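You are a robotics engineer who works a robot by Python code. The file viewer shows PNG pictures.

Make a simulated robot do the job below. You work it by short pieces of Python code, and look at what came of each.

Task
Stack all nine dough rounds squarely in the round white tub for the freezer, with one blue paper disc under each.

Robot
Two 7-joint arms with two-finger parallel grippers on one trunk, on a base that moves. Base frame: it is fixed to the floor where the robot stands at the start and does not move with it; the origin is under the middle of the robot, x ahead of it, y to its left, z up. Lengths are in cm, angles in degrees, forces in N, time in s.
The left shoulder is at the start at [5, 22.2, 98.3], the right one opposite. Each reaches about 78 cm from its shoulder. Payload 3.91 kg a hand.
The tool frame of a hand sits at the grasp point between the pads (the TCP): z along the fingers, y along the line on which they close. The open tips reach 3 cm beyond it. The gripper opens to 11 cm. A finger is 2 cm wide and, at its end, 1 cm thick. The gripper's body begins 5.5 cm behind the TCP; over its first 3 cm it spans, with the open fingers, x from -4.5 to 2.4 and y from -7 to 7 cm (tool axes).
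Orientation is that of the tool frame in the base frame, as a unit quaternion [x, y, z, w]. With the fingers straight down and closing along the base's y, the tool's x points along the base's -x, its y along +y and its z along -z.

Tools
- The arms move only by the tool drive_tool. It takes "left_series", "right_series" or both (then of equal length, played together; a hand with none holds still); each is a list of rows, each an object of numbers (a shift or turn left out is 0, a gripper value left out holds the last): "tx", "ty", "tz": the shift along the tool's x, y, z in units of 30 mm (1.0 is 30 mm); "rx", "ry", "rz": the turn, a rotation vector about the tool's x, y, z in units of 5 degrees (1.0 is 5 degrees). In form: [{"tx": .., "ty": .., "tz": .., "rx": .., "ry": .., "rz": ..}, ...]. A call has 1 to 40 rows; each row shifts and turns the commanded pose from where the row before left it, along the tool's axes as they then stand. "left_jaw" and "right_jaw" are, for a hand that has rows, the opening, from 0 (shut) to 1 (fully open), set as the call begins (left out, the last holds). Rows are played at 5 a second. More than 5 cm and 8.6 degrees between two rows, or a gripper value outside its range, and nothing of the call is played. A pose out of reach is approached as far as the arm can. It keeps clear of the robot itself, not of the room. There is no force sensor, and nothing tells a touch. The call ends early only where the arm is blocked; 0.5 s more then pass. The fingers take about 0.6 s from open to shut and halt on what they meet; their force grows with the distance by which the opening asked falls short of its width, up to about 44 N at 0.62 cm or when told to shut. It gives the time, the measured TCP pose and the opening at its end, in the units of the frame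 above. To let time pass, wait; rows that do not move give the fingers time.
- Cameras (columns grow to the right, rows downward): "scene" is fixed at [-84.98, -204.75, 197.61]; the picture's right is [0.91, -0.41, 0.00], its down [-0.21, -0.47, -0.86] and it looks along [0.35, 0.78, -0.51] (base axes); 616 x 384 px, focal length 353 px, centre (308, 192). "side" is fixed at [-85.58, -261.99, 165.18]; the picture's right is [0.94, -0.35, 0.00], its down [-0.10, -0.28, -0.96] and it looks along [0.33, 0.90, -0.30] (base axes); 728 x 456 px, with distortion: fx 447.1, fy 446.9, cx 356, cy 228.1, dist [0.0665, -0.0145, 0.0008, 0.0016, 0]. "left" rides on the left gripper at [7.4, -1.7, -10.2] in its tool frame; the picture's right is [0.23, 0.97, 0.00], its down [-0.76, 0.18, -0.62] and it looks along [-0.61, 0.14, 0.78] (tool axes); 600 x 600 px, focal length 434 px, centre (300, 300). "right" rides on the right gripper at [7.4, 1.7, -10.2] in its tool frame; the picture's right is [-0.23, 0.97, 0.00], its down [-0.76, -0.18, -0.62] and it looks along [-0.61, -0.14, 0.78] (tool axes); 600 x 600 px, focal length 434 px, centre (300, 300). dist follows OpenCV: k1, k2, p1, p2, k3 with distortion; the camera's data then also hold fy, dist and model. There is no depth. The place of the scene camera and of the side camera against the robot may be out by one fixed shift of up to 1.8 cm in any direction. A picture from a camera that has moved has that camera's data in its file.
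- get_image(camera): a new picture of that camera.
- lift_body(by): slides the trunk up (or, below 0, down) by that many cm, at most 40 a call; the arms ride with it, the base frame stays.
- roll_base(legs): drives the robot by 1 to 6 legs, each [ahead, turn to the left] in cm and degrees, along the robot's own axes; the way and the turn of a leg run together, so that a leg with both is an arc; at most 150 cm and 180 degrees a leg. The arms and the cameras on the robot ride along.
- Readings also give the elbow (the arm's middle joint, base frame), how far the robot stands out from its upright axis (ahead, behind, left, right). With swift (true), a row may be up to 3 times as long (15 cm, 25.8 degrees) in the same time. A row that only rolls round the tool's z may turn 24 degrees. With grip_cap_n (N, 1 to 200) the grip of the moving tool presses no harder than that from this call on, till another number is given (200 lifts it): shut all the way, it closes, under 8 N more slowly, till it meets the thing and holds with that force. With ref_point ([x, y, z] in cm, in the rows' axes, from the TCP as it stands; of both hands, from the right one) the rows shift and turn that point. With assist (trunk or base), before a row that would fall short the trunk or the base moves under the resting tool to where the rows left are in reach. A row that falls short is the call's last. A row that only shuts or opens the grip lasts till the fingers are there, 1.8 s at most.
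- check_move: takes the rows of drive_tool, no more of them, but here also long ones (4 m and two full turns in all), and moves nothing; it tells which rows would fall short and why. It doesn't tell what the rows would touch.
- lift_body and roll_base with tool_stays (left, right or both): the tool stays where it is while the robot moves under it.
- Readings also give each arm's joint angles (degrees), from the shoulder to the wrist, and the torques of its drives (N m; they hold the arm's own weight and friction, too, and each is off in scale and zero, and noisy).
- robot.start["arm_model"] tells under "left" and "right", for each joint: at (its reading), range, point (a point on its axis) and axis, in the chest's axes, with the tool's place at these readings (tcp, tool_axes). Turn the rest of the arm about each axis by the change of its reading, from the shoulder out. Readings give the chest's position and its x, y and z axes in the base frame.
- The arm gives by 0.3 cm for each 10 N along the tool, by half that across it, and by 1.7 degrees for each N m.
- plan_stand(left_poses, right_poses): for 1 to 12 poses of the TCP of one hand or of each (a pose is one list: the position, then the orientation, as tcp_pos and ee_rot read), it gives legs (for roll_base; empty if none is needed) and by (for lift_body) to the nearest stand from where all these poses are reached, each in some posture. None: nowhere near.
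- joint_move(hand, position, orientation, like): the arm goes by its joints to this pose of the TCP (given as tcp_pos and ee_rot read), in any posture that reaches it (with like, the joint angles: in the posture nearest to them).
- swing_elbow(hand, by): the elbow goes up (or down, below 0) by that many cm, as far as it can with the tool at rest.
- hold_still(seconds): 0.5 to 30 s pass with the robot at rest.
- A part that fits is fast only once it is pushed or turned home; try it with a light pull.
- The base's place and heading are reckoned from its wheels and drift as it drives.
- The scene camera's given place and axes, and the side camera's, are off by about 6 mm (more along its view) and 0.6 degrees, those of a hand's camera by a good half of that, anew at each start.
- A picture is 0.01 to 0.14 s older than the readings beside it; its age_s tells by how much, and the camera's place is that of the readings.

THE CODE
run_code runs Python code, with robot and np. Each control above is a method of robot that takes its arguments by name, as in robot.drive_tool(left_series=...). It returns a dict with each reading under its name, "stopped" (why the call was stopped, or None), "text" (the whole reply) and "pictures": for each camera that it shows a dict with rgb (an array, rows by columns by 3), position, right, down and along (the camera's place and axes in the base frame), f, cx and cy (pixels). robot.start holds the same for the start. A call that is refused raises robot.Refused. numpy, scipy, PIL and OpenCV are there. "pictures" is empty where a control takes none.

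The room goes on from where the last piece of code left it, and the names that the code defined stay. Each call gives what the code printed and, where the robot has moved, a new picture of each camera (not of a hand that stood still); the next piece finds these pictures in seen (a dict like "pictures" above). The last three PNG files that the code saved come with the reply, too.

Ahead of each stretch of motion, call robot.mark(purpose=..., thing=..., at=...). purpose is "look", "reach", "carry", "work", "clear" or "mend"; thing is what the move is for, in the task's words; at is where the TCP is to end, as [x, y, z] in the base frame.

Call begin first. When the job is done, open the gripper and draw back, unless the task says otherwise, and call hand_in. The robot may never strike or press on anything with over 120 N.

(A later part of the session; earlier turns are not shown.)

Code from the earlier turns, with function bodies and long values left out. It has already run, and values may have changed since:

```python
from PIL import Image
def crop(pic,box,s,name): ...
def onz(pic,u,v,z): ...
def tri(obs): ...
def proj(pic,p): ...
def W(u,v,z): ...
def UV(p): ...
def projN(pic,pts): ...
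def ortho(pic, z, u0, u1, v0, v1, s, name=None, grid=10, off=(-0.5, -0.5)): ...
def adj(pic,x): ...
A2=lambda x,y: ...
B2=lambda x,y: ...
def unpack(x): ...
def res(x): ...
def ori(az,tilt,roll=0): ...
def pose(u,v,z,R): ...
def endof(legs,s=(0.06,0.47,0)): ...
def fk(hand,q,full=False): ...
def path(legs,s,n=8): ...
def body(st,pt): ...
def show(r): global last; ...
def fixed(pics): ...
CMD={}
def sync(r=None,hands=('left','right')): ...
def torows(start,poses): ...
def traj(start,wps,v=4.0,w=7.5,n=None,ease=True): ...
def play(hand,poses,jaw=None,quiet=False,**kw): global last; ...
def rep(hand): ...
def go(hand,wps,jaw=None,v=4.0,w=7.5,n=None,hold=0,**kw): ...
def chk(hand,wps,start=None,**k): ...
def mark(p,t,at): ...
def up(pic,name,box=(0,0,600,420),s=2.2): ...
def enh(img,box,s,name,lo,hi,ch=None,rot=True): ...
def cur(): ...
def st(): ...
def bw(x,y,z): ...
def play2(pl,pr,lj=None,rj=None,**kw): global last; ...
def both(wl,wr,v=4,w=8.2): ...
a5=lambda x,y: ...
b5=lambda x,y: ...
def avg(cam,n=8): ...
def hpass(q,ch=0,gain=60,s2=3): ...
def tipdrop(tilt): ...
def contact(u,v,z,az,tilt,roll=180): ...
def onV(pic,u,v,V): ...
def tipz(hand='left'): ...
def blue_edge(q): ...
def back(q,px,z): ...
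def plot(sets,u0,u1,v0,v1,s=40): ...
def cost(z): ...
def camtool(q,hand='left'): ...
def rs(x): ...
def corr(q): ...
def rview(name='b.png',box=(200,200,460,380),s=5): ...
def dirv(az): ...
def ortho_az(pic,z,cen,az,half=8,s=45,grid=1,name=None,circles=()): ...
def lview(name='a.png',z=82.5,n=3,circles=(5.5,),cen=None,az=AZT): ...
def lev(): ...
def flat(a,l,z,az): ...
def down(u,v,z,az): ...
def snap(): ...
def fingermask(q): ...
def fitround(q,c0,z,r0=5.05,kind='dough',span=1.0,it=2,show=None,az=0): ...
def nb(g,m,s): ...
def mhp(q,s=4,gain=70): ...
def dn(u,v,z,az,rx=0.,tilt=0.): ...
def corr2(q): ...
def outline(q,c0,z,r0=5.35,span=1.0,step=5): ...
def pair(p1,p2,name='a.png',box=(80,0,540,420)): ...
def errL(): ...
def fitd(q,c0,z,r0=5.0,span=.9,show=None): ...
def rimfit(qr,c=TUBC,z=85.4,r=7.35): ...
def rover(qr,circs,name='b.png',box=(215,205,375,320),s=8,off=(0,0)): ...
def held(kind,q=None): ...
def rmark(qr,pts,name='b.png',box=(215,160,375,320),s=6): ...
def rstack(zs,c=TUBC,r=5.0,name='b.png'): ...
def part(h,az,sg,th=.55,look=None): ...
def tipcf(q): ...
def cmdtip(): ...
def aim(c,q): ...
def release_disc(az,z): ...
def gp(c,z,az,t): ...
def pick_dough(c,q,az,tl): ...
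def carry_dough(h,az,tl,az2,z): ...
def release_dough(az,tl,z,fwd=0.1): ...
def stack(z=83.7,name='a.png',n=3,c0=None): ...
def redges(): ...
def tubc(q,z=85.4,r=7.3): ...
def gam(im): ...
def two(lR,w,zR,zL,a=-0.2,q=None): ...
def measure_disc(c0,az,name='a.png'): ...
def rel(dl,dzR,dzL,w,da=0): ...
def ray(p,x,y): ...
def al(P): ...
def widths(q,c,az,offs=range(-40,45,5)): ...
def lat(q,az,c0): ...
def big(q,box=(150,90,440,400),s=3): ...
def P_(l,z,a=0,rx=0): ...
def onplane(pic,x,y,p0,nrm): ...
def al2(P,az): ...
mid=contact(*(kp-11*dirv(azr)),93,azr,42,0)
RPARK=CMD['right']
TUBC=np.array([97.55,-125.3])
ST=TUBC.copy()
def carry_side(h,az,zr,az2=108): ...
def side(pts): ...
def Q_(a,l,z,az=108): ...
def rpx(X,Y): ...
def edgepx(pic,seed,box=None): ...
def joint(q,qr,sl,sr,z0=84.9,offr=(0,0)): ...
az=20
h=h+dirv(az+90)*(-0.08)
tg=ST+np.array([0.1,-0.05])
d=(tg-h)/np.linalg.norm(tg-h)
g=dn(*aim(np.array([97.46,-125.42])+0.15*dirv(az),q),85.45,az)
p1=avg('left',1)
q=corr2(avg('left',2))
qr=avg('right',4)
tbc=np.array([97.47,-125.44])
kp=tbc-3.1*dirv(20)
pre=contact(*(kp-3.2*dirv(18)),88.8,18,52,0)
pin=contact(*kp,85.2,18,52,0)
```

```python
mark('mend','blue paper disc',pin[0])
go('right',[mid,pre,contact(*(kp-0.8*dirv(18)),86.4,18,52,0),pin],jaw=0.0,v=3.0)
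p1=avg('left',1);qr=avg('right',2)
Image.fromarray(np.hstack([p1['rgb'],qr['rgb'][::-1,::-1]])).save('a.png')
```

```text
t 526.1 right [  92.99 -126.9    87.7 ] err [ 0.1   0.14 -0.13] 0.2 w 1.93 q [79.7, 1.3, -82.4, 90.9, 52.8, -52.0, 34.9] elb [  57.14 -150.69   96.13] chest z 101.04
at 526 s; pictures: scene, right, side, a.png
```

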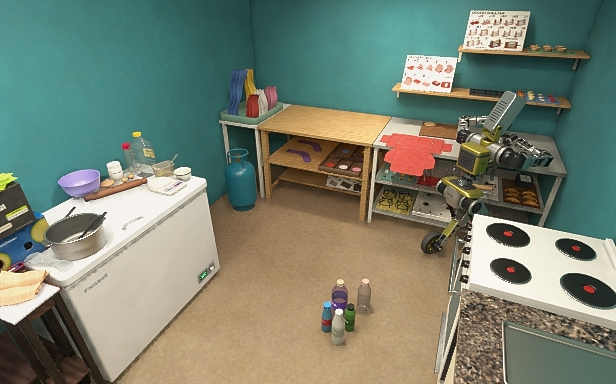

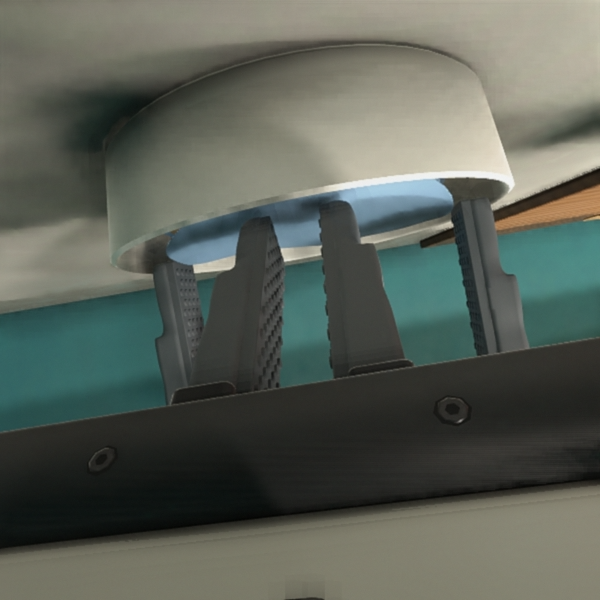

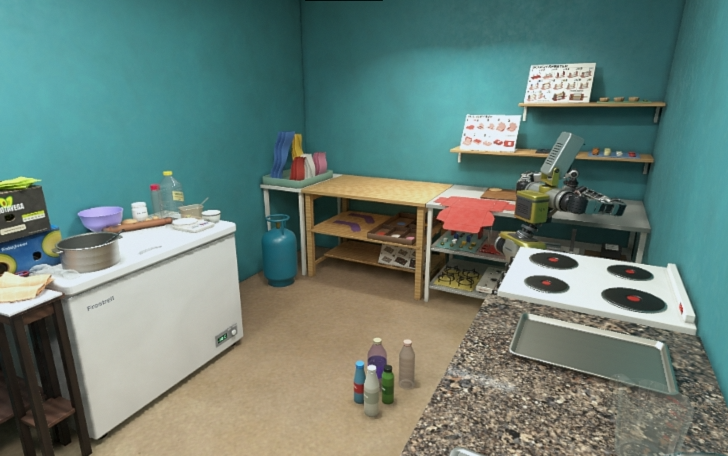

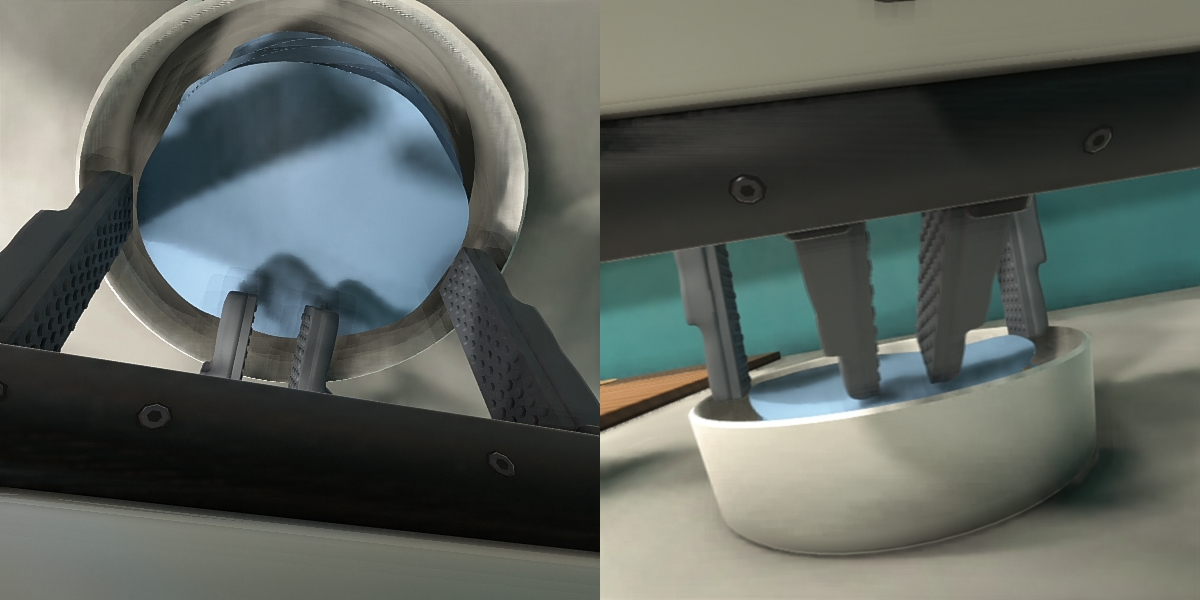

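```python
cm=cmdtip()[:2]
mark('clear','blue paper disc',dn(*cm,88.6,az)[0])
go('left',[dn(*cm,86.6,az),dn(*(cm+0.4*dirv(az)),88.6,az)],v=1.2)
q=corr2(avg('left',3));qr=avg('right',2);print(tipcf(q),tubc(q))
for zz in(85.0,85.3): print(round(zz,1),fitround(q,TUBC,zz,5.35,'blue',span=.9)[:3])
Image.fromarray(np.hstack([q['rgb'],qr['rgb'][::-1,::-1]])).save('a.png')
```

```text
t 527.9 left [  98.11 -125.16   91.77] err [-0.18 -0.11  0.17] 0.4 w 10.99 q [95.1, 49.4, -78.9, 92.7, 94.5, -104.9, -72.8] elb [ 95.01 -97.54 103.16] chest z 101.04
[  98.03 -125.18   88.72] (array([  97.5 , -125.4 ,    7.29]), 69)
85.0 (array([  97.9 , -125.24]), np.float64(5.391197220961129), 81)
85.3 (array([  98.02, -125.17]), np.float64(5.294459760400582), 82)
at 528 s; pictures: scene, right, left, side, a.png
```

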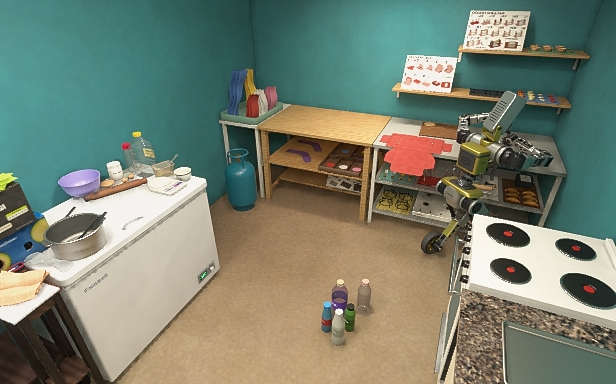

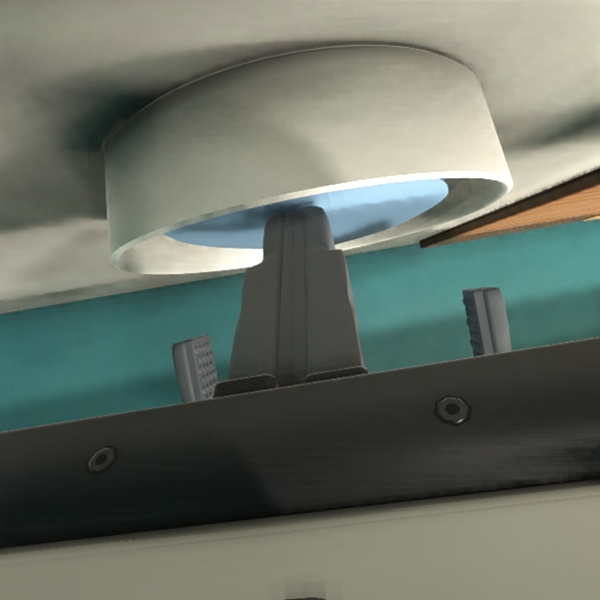

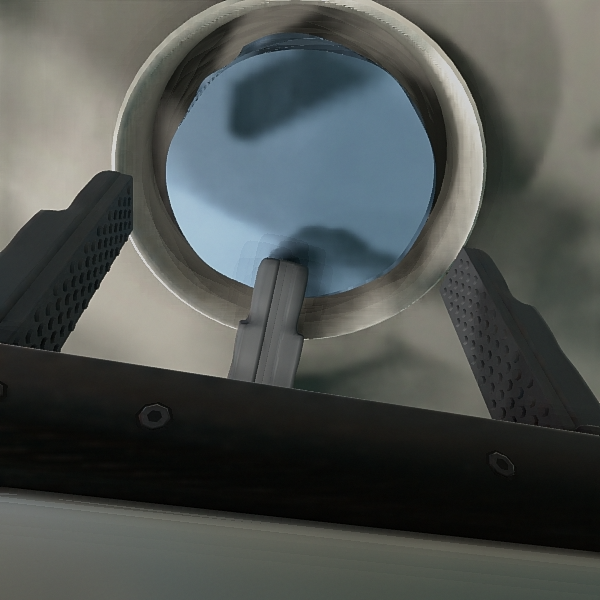

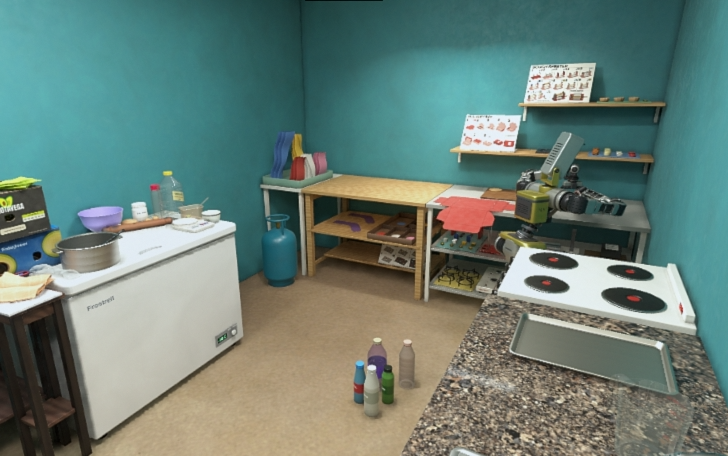

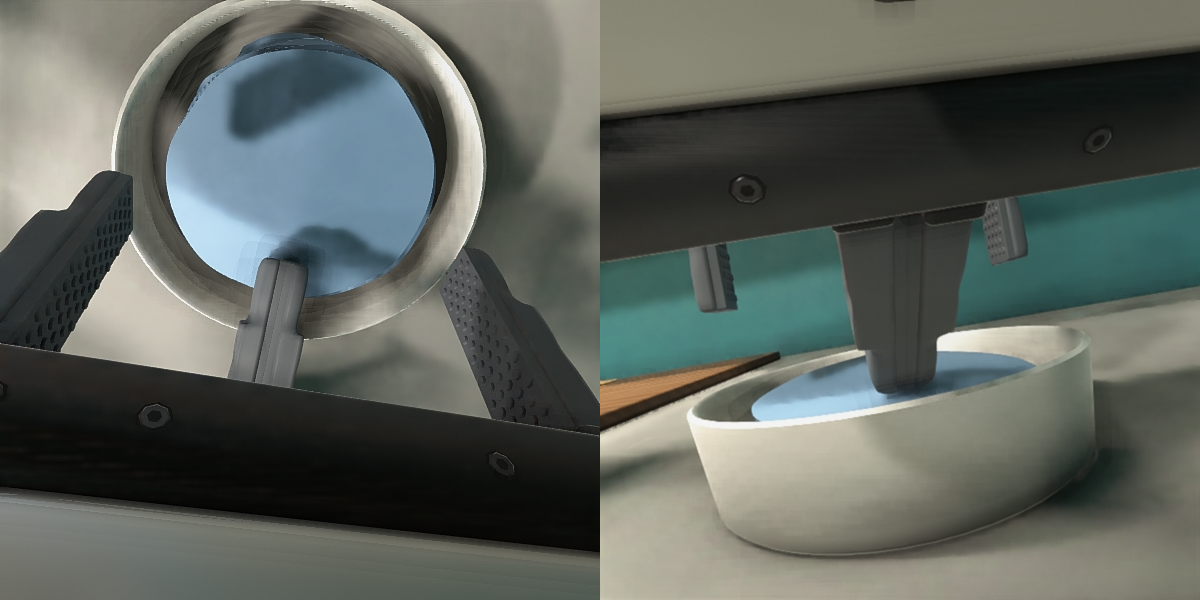

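```python
c=np.array([135.5,-69.0]);azd=25
for tl,back in [(46,2.6),(50,2.6)]:
    k=c-back*dirv(azd);hv=contact(*k,85.6,azd,tl)
    wl=[contact(106,-112,90.5,az,8),contact(123,-83,88.8,azd,34),hv]
    print(tl);chk('left',wl+[contact(*k,83.4,azd,tl)])
```

```text
46
every row is in reach
50
every row is in reach
at 528 s; pictures: scene, side
```

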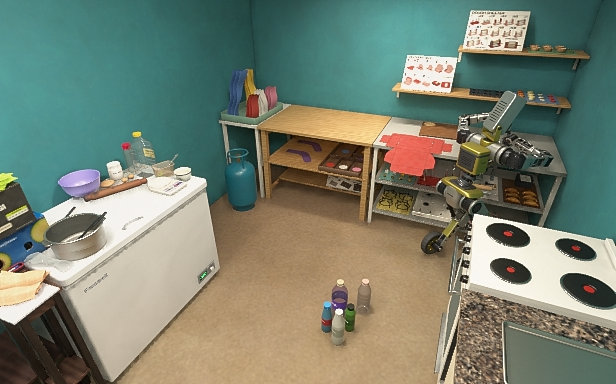

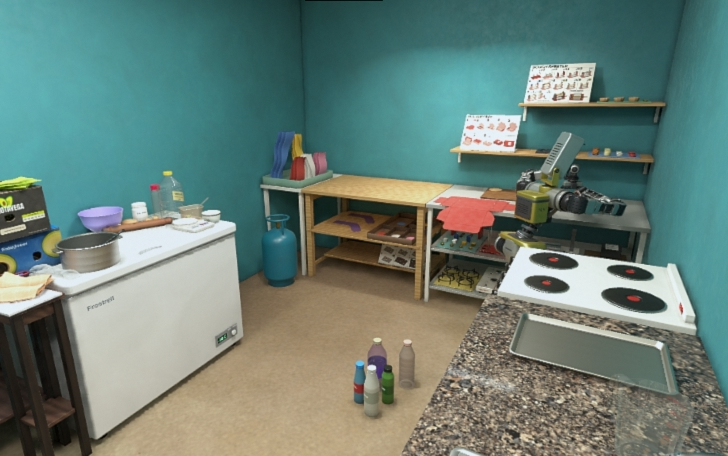

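```python
k2=kp-0.45*dirv(22)
mark('mend','blue paper disc',contact(*k2,85.1,18,52,0)[0])
go('right',[contact(*(kp-0.1*dirv(22)),85.12,18,52,0),contact(*k2,85.1,18,52,0),contact(*(k2-0.1*dirv(22)),85.8,18,52,0),contact(*(k2-1.5*dirv(22)),87.6,18,52,0)],n=None,v=0.8)
q=corr2(avg('left',3));print(tubc(q))
for zz in(85.0,85.3): print(round(zz,1),fitround(q,TUBC,zz,5.35,'blue',span=.9)[:3])
Image.fromarray(q['rgb']).save('a.png')
```

```text
t 529.3 right [  91.12 -127.61   90.1 ] err [ 0.03  0.16 -0.13] 0.4 w 0.02 q [83.2, 4.6, -80.9, 96.4, 55.8, -54.7, 36.6] elb [  56.19 -151.81   97.17] chest z 100.52
(array([  97.51, -125.39,    7.29]), 72)
85.0 (array([  97.89, -125.25]), np.float64(5.3971338355328395), 85)
85.3 (array([  98.01, -125.17]), np.float64(5.30163440907673), 87)
at 529 s; pictures: scene, right, side, a.png
```

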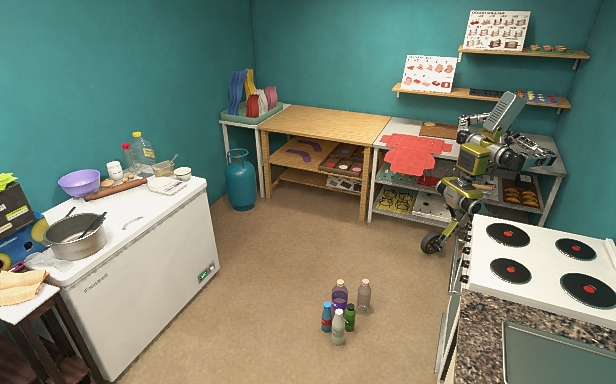

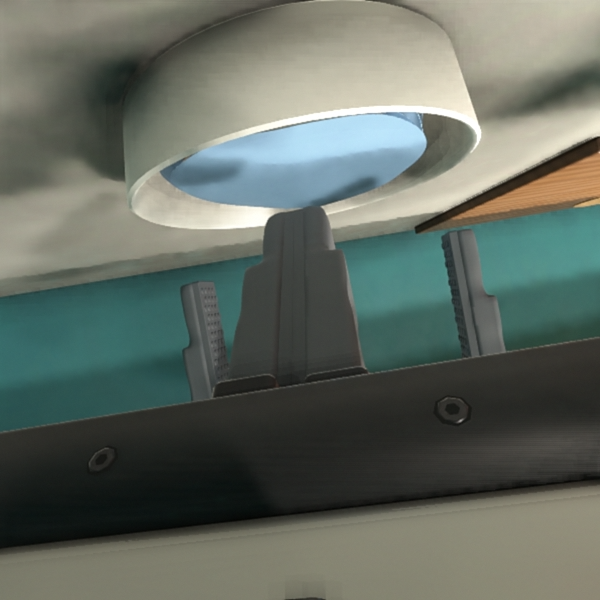

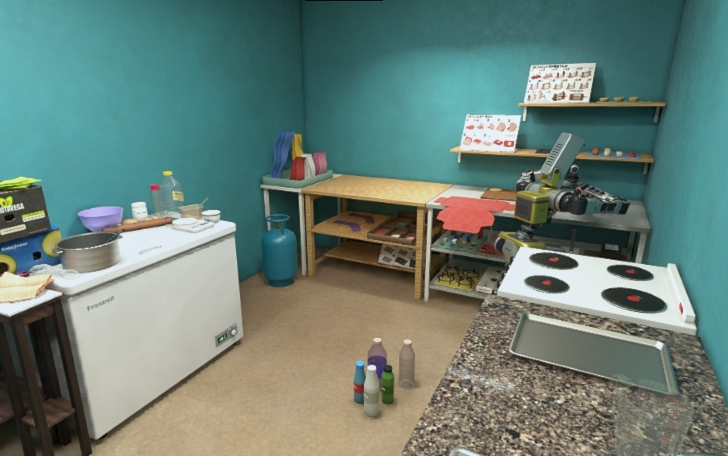

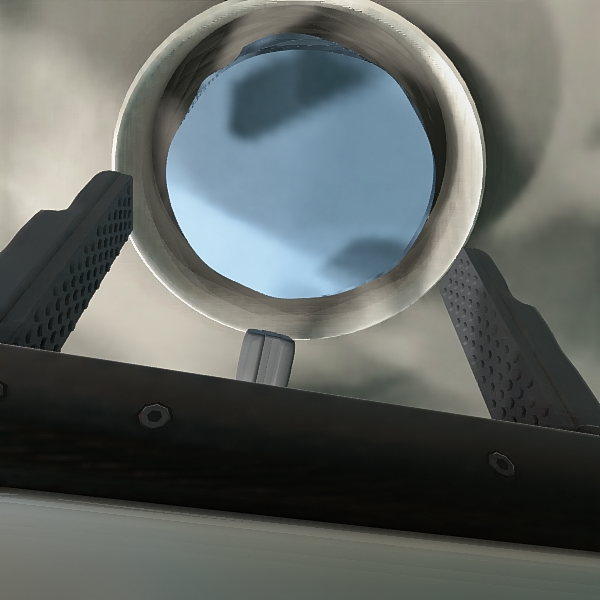

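```python
for px in [(290,298),(305,50),(166,172),(434,185)]: print((UV(onz(q,*px,85.0))[:2]-[97.51,-125.39]).round(2))
tl=48;k=c-2.6*dirv(azd);hv=contact(*k,85.6,azd,tl)
wl=[contact(106,-112,90.5,az,8),contact(123,-83,88.8,azd,34),hv]
pl,pr=both(wl,[mid,RPARK],v=4.2)
mark('reach','dough round',contact(*k,83.45,azd,tl)[0])
play2(pl,pr,lj=0.3,rj=0.6)
q=corr2(avg('left',4));r=fitround(q,c,83.5,span=1.5);print(r[:3],tipcf(q))
ortho(q,83.45,118,148,-88,-54,28,name='a.png',grid=5)
rstack((85.0,),c=TUBC,r=5.35)
```

```text
[-4.32 -2.31]
[4.79 2.86]
[-1.67  5.1 ]
[ 3.67 -4.04]
t 533.2 left [131.55 -70.53  88.24] err [-0.18  0.23 -0.11] 0.4 w 3.25 q [83.8, 77.3, -77.0, 24.2, 67.6, -45.9, -159.3] elb [ 91.34 -83.82 100.54] chest z 100.9
t 533.2 right [  73.61 -138.51  100.73] err [ 0.07 -0.05 -0.39] 0.2 w 6.65 q [97.1, 27.3, -64.5, 106.1, 103.8, -90.4, 3.6] elb [  46.3  -158.54  105.29] chest z 100.9
(array([135.54, -68.74]), np.float64(4.942198648133774), 64) [133.43 -69.68  86.3 ]
at 533 s; pictures: scene, right, left, side, a.png, b.png
```

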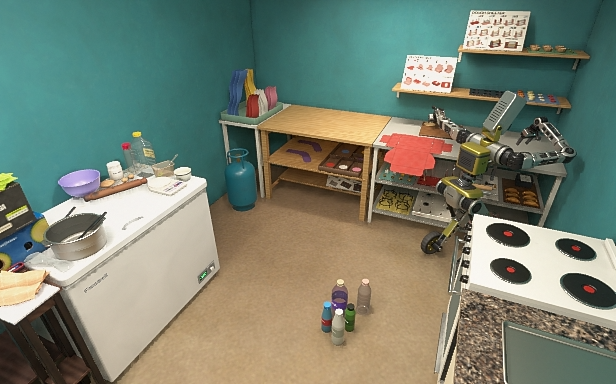

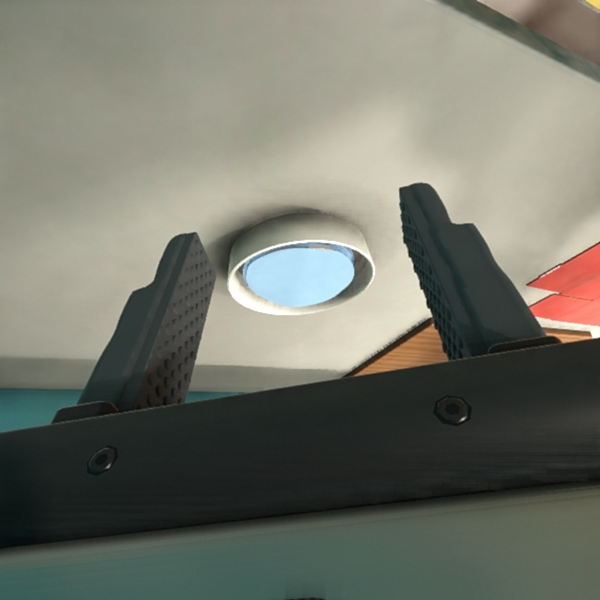

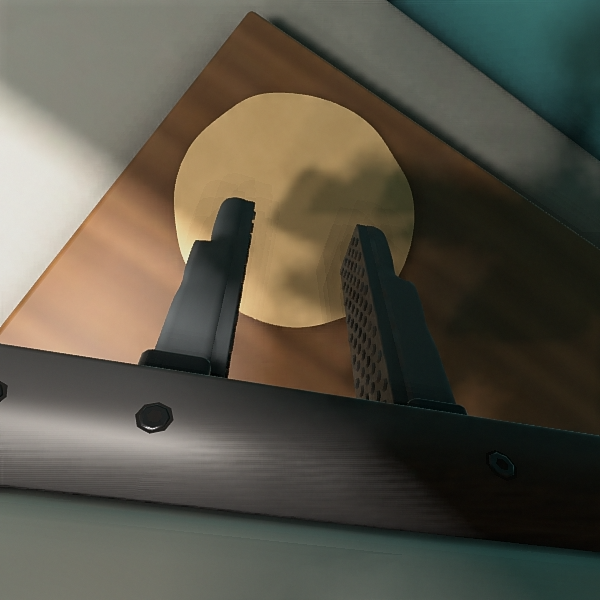

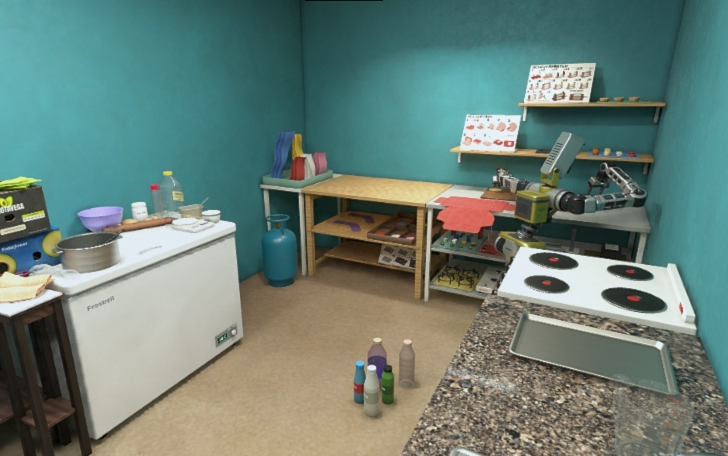

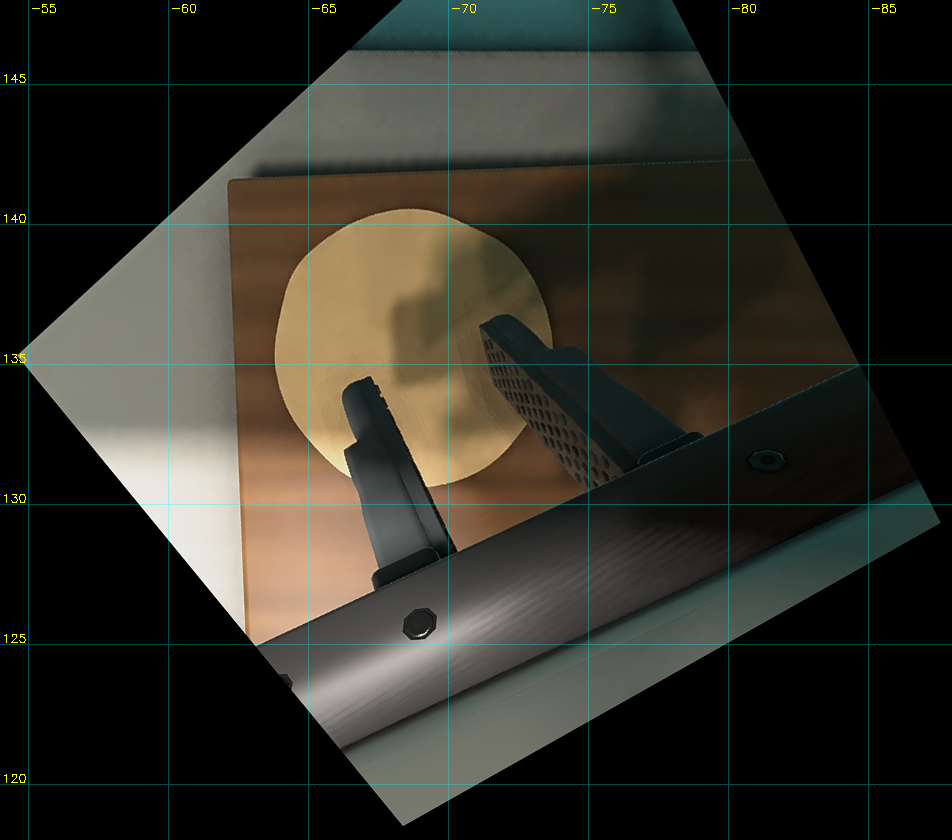

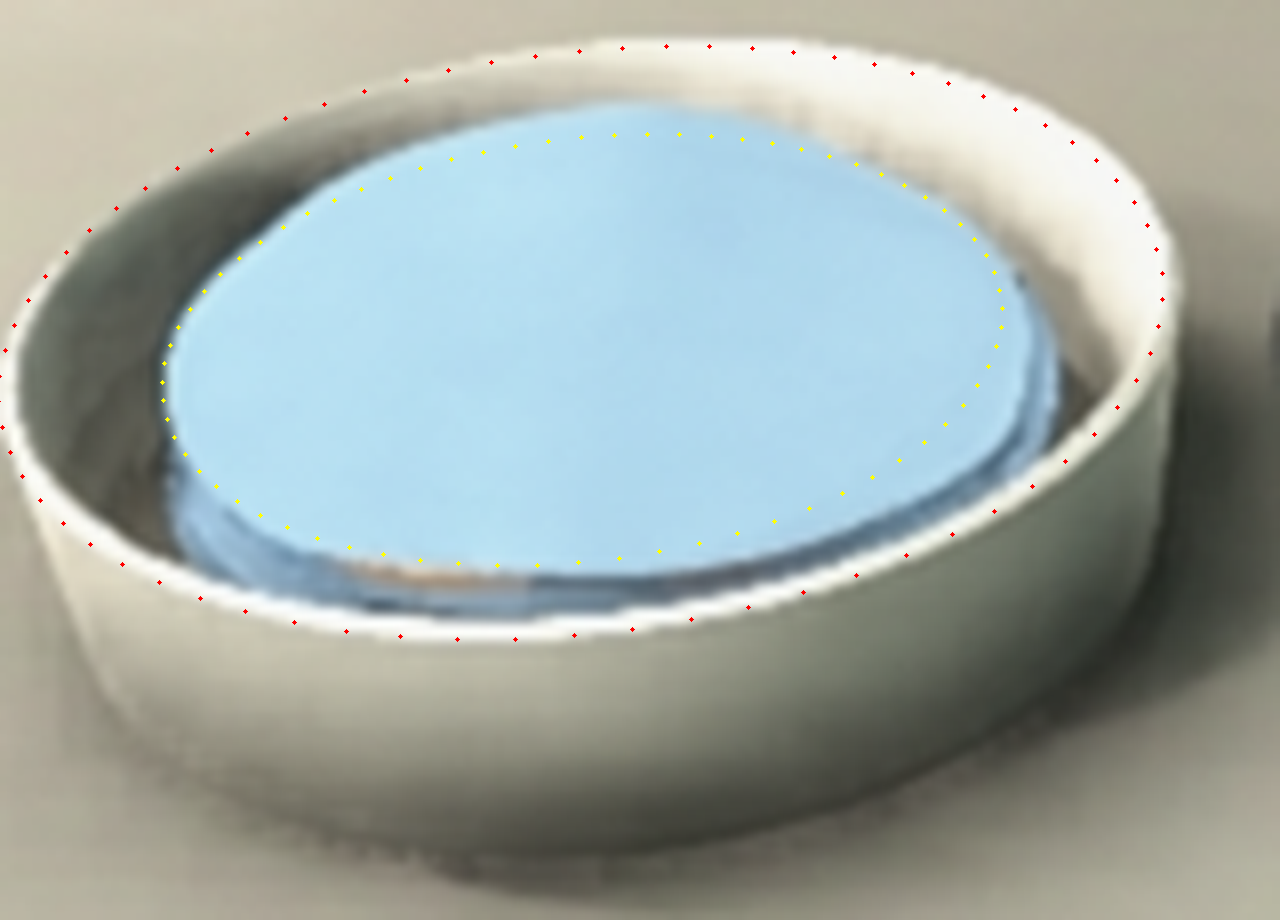

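```python
c=r[0];k=c-2.3*dirv(azd)+[0.2,-0.15]
go('left',[contact(*k,84.3,azd,tl),contact(*k,83.45,azd,tl)],v=1.0);print(lev())
p1=corr2(avg('left',1));print(tipcf(p1))
ce=np.array([117.0,-84.0]);ke=ce+(k-c)
mark('work','dough round',contact(*ke,83.35,azd,8)[0])
f=0.2
go('left',[contact(*(k+(ke-k)*f),83.43,azd,tl+(8-tl)*f*0.8)],v=1.8)
p2=corr2(avg('left',1));pair(p1,p2)
print(fitround(p2,c+(ce-c)*f,83.5,span=1.5)[:3],c+(ce-c)*f,tipcf(p2))
```

```text
t 534.3 left [132.09 -70.58  86.28] err [-0.14 -0.06  0.08] 0.3 w 3.28 q [81.7, 71.0, -74.4, 12.0, 72.0, -41.7, -166.8] elb [ 92.41 -86.67  99.86] chest z 100.91
-0.3
[133.99 -69.84  84.54]
t 535.5 left [128.86 -73.52  86.6 ] err [ 0.05 -0.08  0.26] 0.4 w 3.28 q [78.3, 85.1, -76.7, 43.1, 66.9, -53.6, -147.5] elb [ 88.74 -80.25 100.62] chest z 100.9
(array([131.95, -71.77]), np.float64(4.964827336114474), 66) [131.83 -71.79] [130.38 -72.72  84.37]
at 535 s; pictures: scene, left, side, a.png
```

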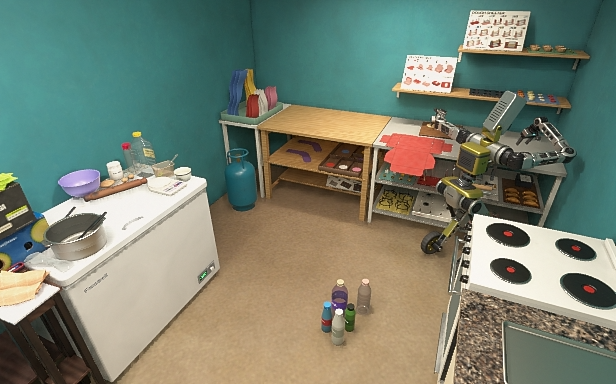

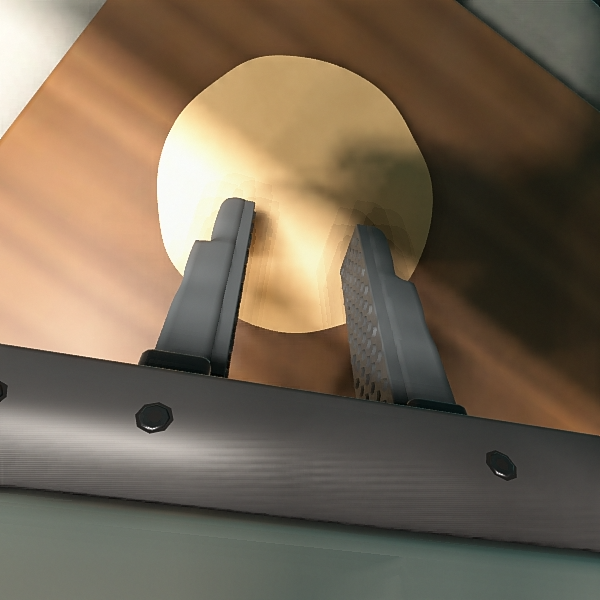

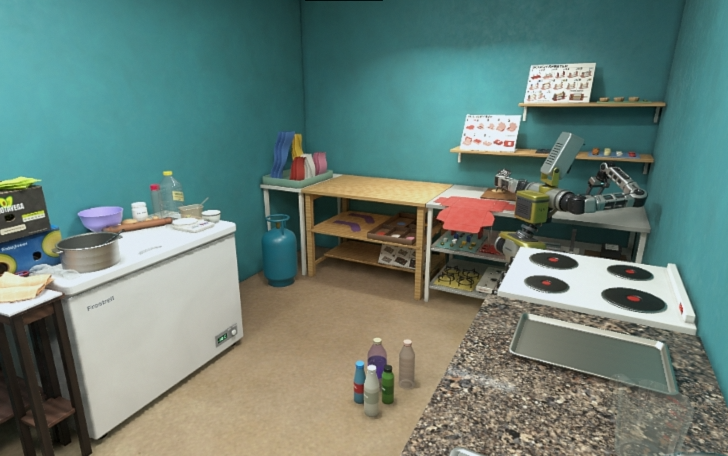

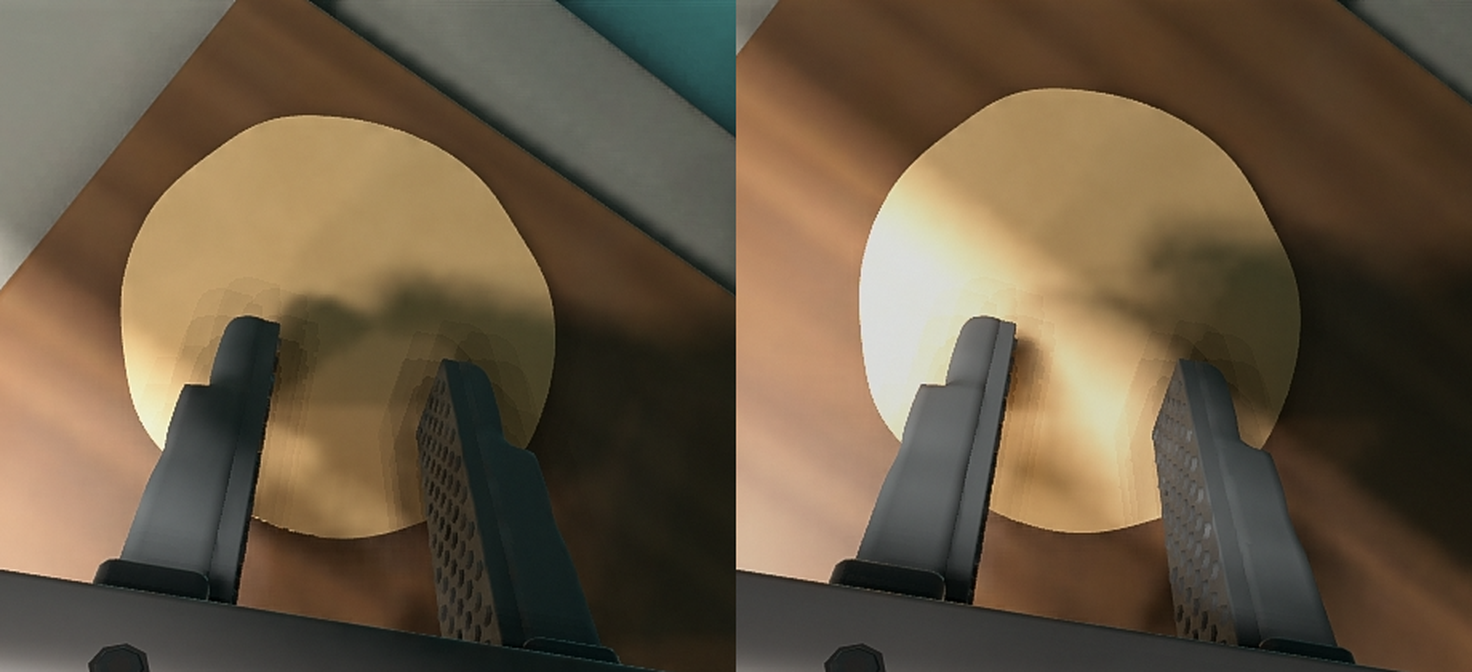

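```python
go('left',[contact(*(k+(ke-k)*ff),83.42-0.05*ff,azd,tl+(8-tl)*ff) for ff in (0.5,0.75,1.0)],v=2.2)
p1=corr2(avg('left',1));r=fitround(p1,ce,83.5,span=1.5);print(r[:3])
az=22;c0=r[0]
mark('reach','dough round',dn(*c0,83.2,az)[0])
go('left',[contact(*ke,84.6,azd,7)],v=1.5,quiet=True)
go('left',[dn(*c0,85.6,az)],jaw=1.0,v=1.0)
q=corr2(avg('left',4));r=fitround(q,c0,83.5);c=r[0];print(r[:3],tipcf(q))
E=r[3];x=(E-c)@dirv(az+90);y=(E-c)@dirv(az);m=np.abs(y)<1.5;print(x[m].max(),x[m].min(),y.max(),y.min())
pair(p1,q)
```

```text
t 537.6 left [115.46 -84.82  86.78] err [-0.17  0.06  0.3 ] 0.4 w 3.28 q [78.8, 93.0, -70.6, 71.5, 81.9, -92.2, -134.1] elb [ 85.88 -77.76 101.35] chest z 100.91
(array([117.09, -83.81]), np.float64(4.928449055726072), 69)
t 539.2 left [117.06 -84.02  88.55] err [-0.04 -0.21 -0.05] 0.4 w 10.96 q [83.7, 83.1, -65.4, 51.3, 77.7, -103.9, -148.6] elb [ 89.27 -81.25 101.  ] chest z 100.9
(array([117.17, -83.91]), np.float64(4.9331859785612435), 90) [117.03 -83.93  85.65]
4.9251190710009105 -4.934880928999103 4.924176334267625 -4.8998354953300955
at 539 s; pictures: scene, left, side, a.png
```

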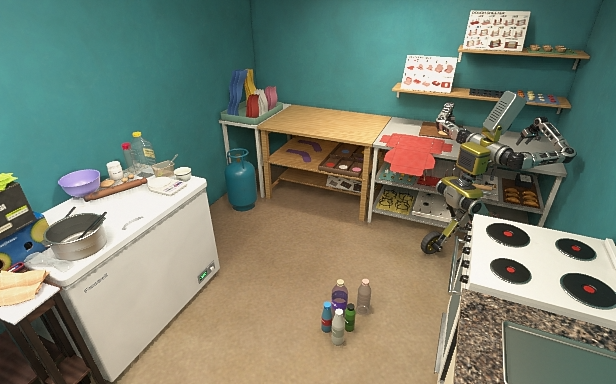

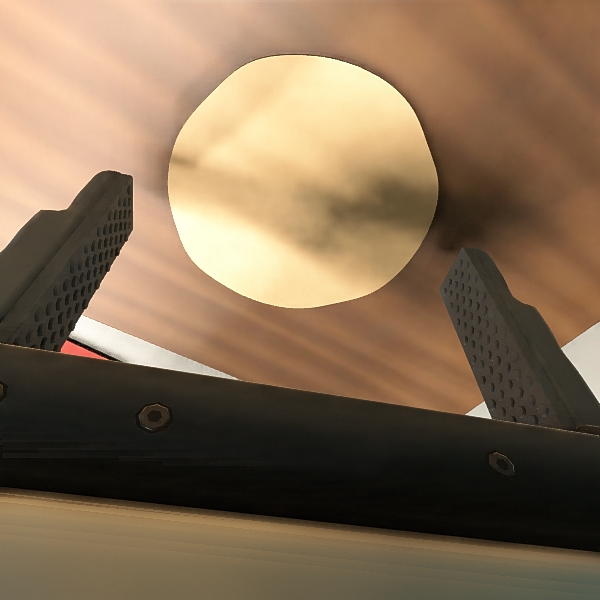

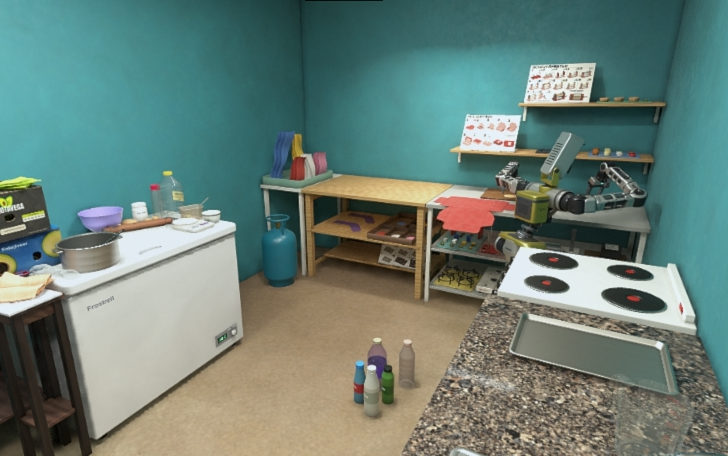

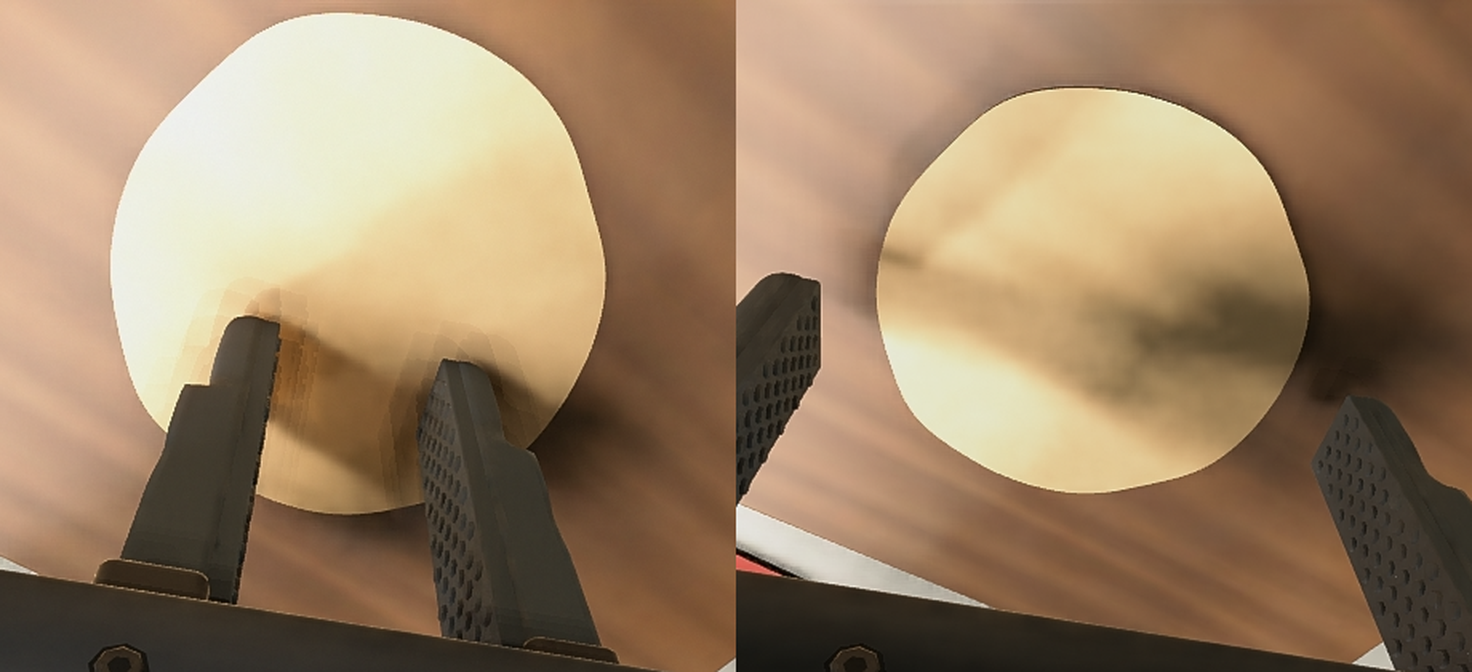

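```python
h=aim(c+0.1*dirv(az),q);g=dn(*h,83.2,az)
go('left',[dn(*h,84.3,az),g],v=1.6);print('lev',lev())
p1=avg('left',1)
go('left',[g],jaw=0.62)
p2=avg('left',1);pair(p1,p2)
```

```text
t 540.0 left [117.16 -83.85  86.43] err [-0.17 -0.1   0.23] 0.1 w 10.95 q [79.8, 83.9, -66.6, 51.8, 80.9, -99.7, -148.2] elb [ 88.93 -80.92 100.94] chest z 100.91
lev 0.0
t 540.8 left [117.14 -83.89  86.43] err [-0.18 -0.15  0.23] 0.2 w 6.79 q [79.7, 84.0, -66.7, 52.1, 81.0, -99.6, -148.1] elb [ 88.93 -80.92 100.94] chest z 100.9
at 541 s; pictures: scene, left, side, a.png
```

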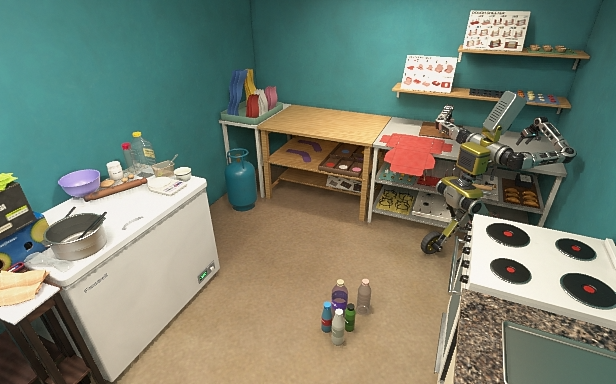

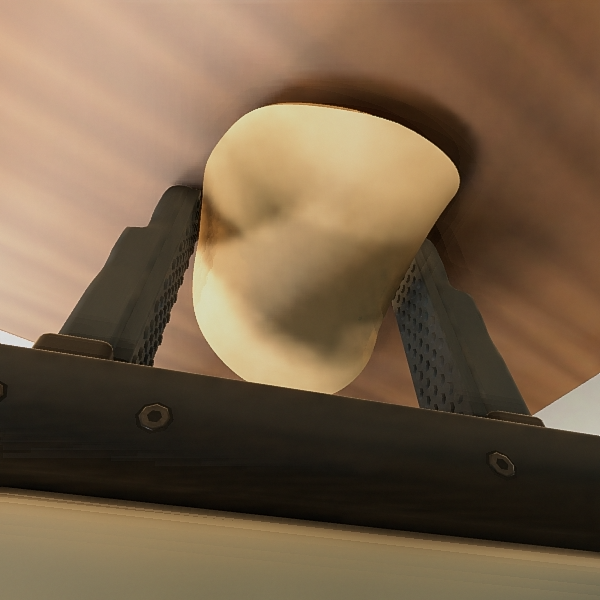

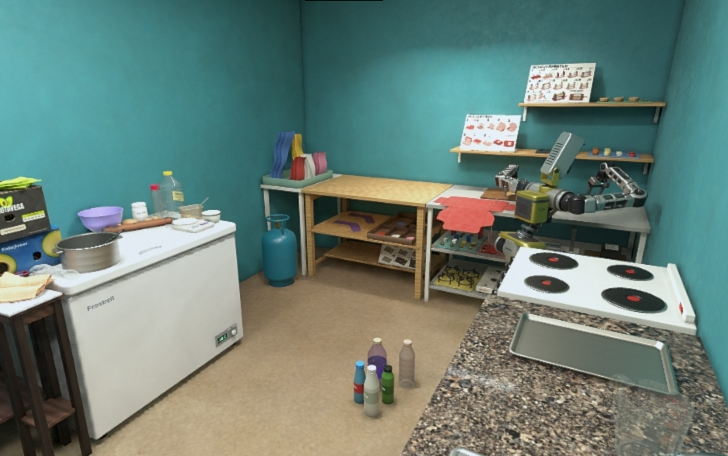

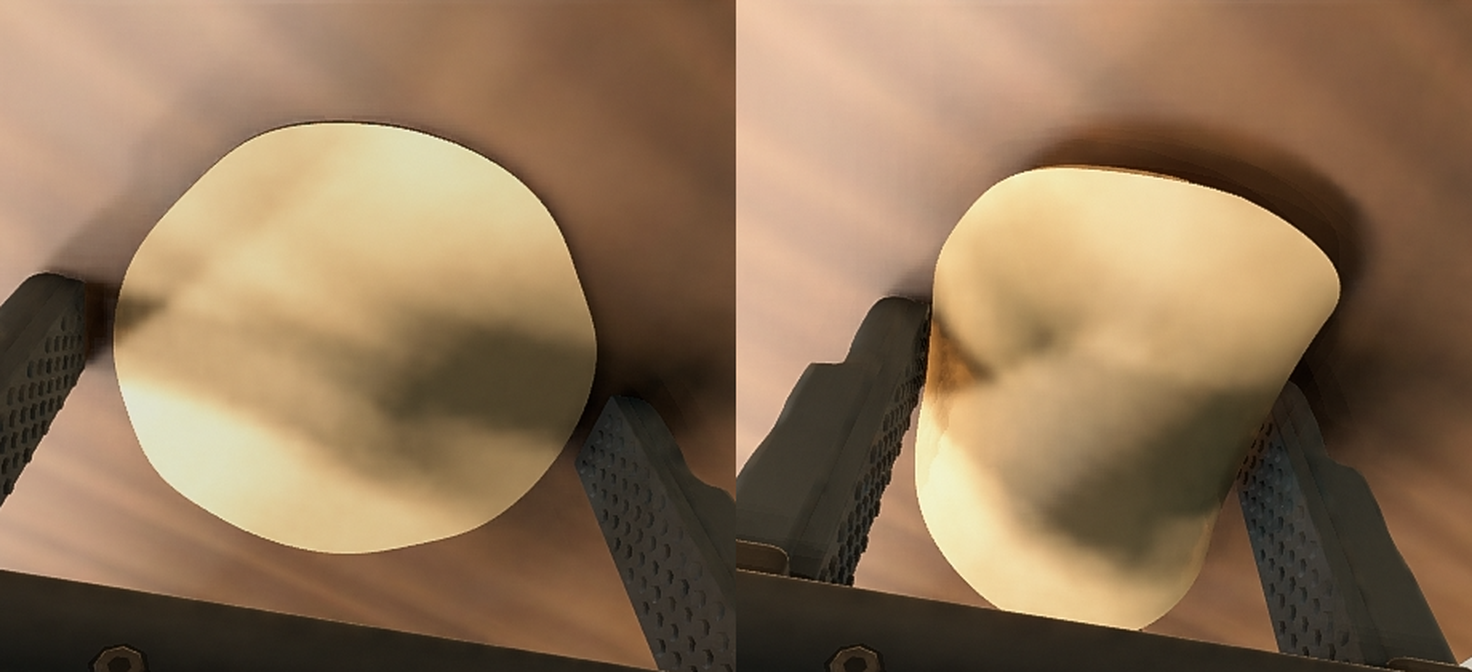

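```python
go('left',[g],jaw=0.18,hold=1)
p1=avg('left',1);pair(p2,p1)
```

```text
t 543.6 left [117.13 -83.82  86.43] err [-0.2  -0.08  0.23] 0.1 w 1.77 q [79.6, 84.0, -66.5, 52.1, 81.0, -99.7, -148.1] elb [ 89.08 -80.87 100.87] chest z 100.9
at 544 s; pictures: scene, left, side, a.png
```

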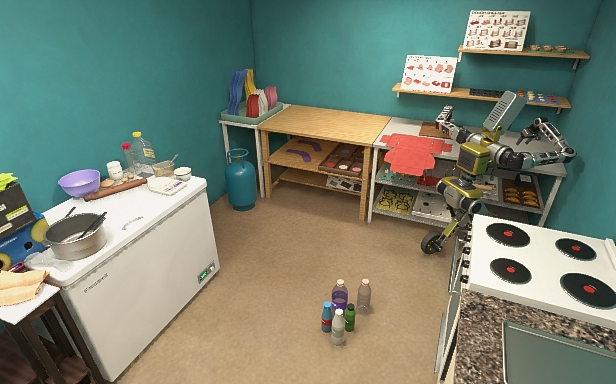

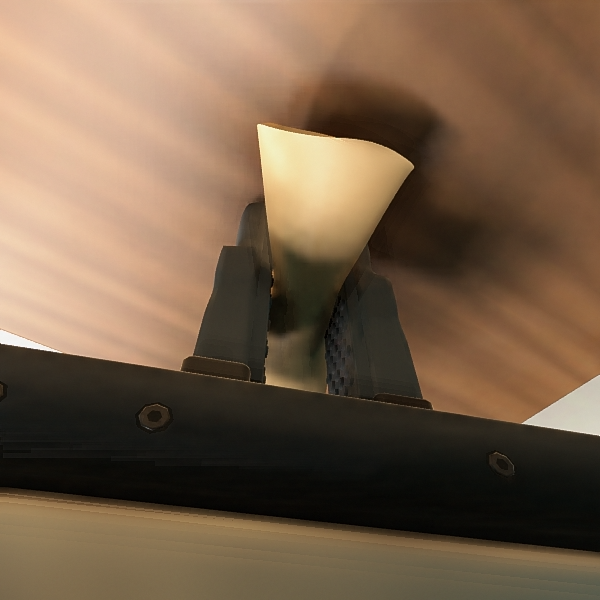

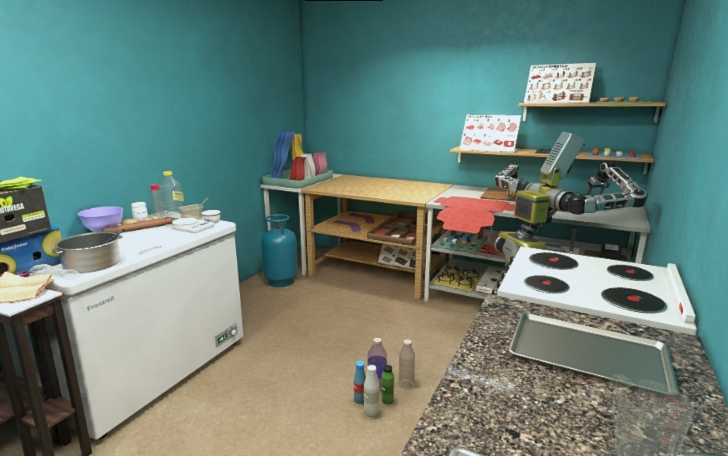

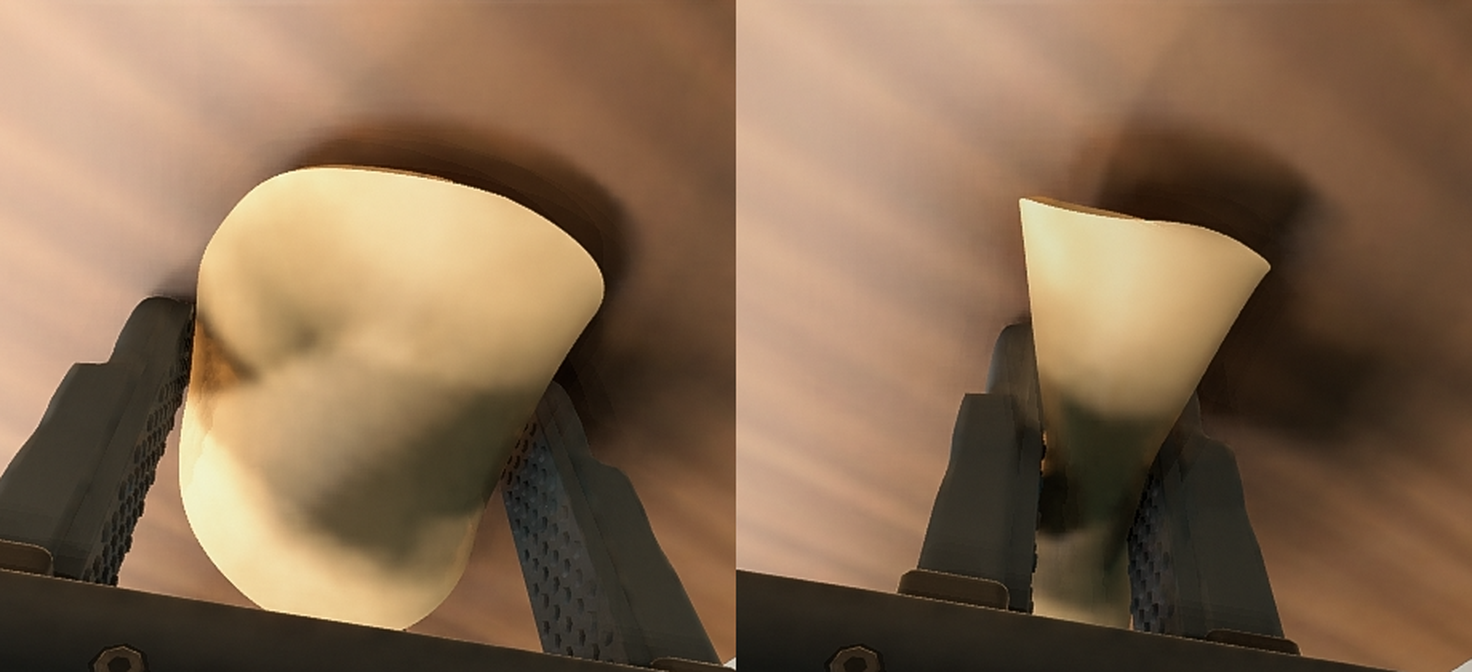

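```python
az2=108
q,t,tb,qr=carry_side(h,az,88.4,az2)
pair(p1,q)
```

```text
t 547.5 left [  97.58 -125.42   91.44] err [-0.02 -0.17  0.04] 0.3 w 1.94 q [91.6, 49.0, -74.9, 94.1, 92.4, -106.1, 16.6] elb [ 94.92 -97.82 102.34] chest z 101.2
[  97.43 -125.35   88.45] (array([  97.36, -125.47,    7.32]), 63)
at 547 s; pictures: scene, left, side, b.png, a.png
```

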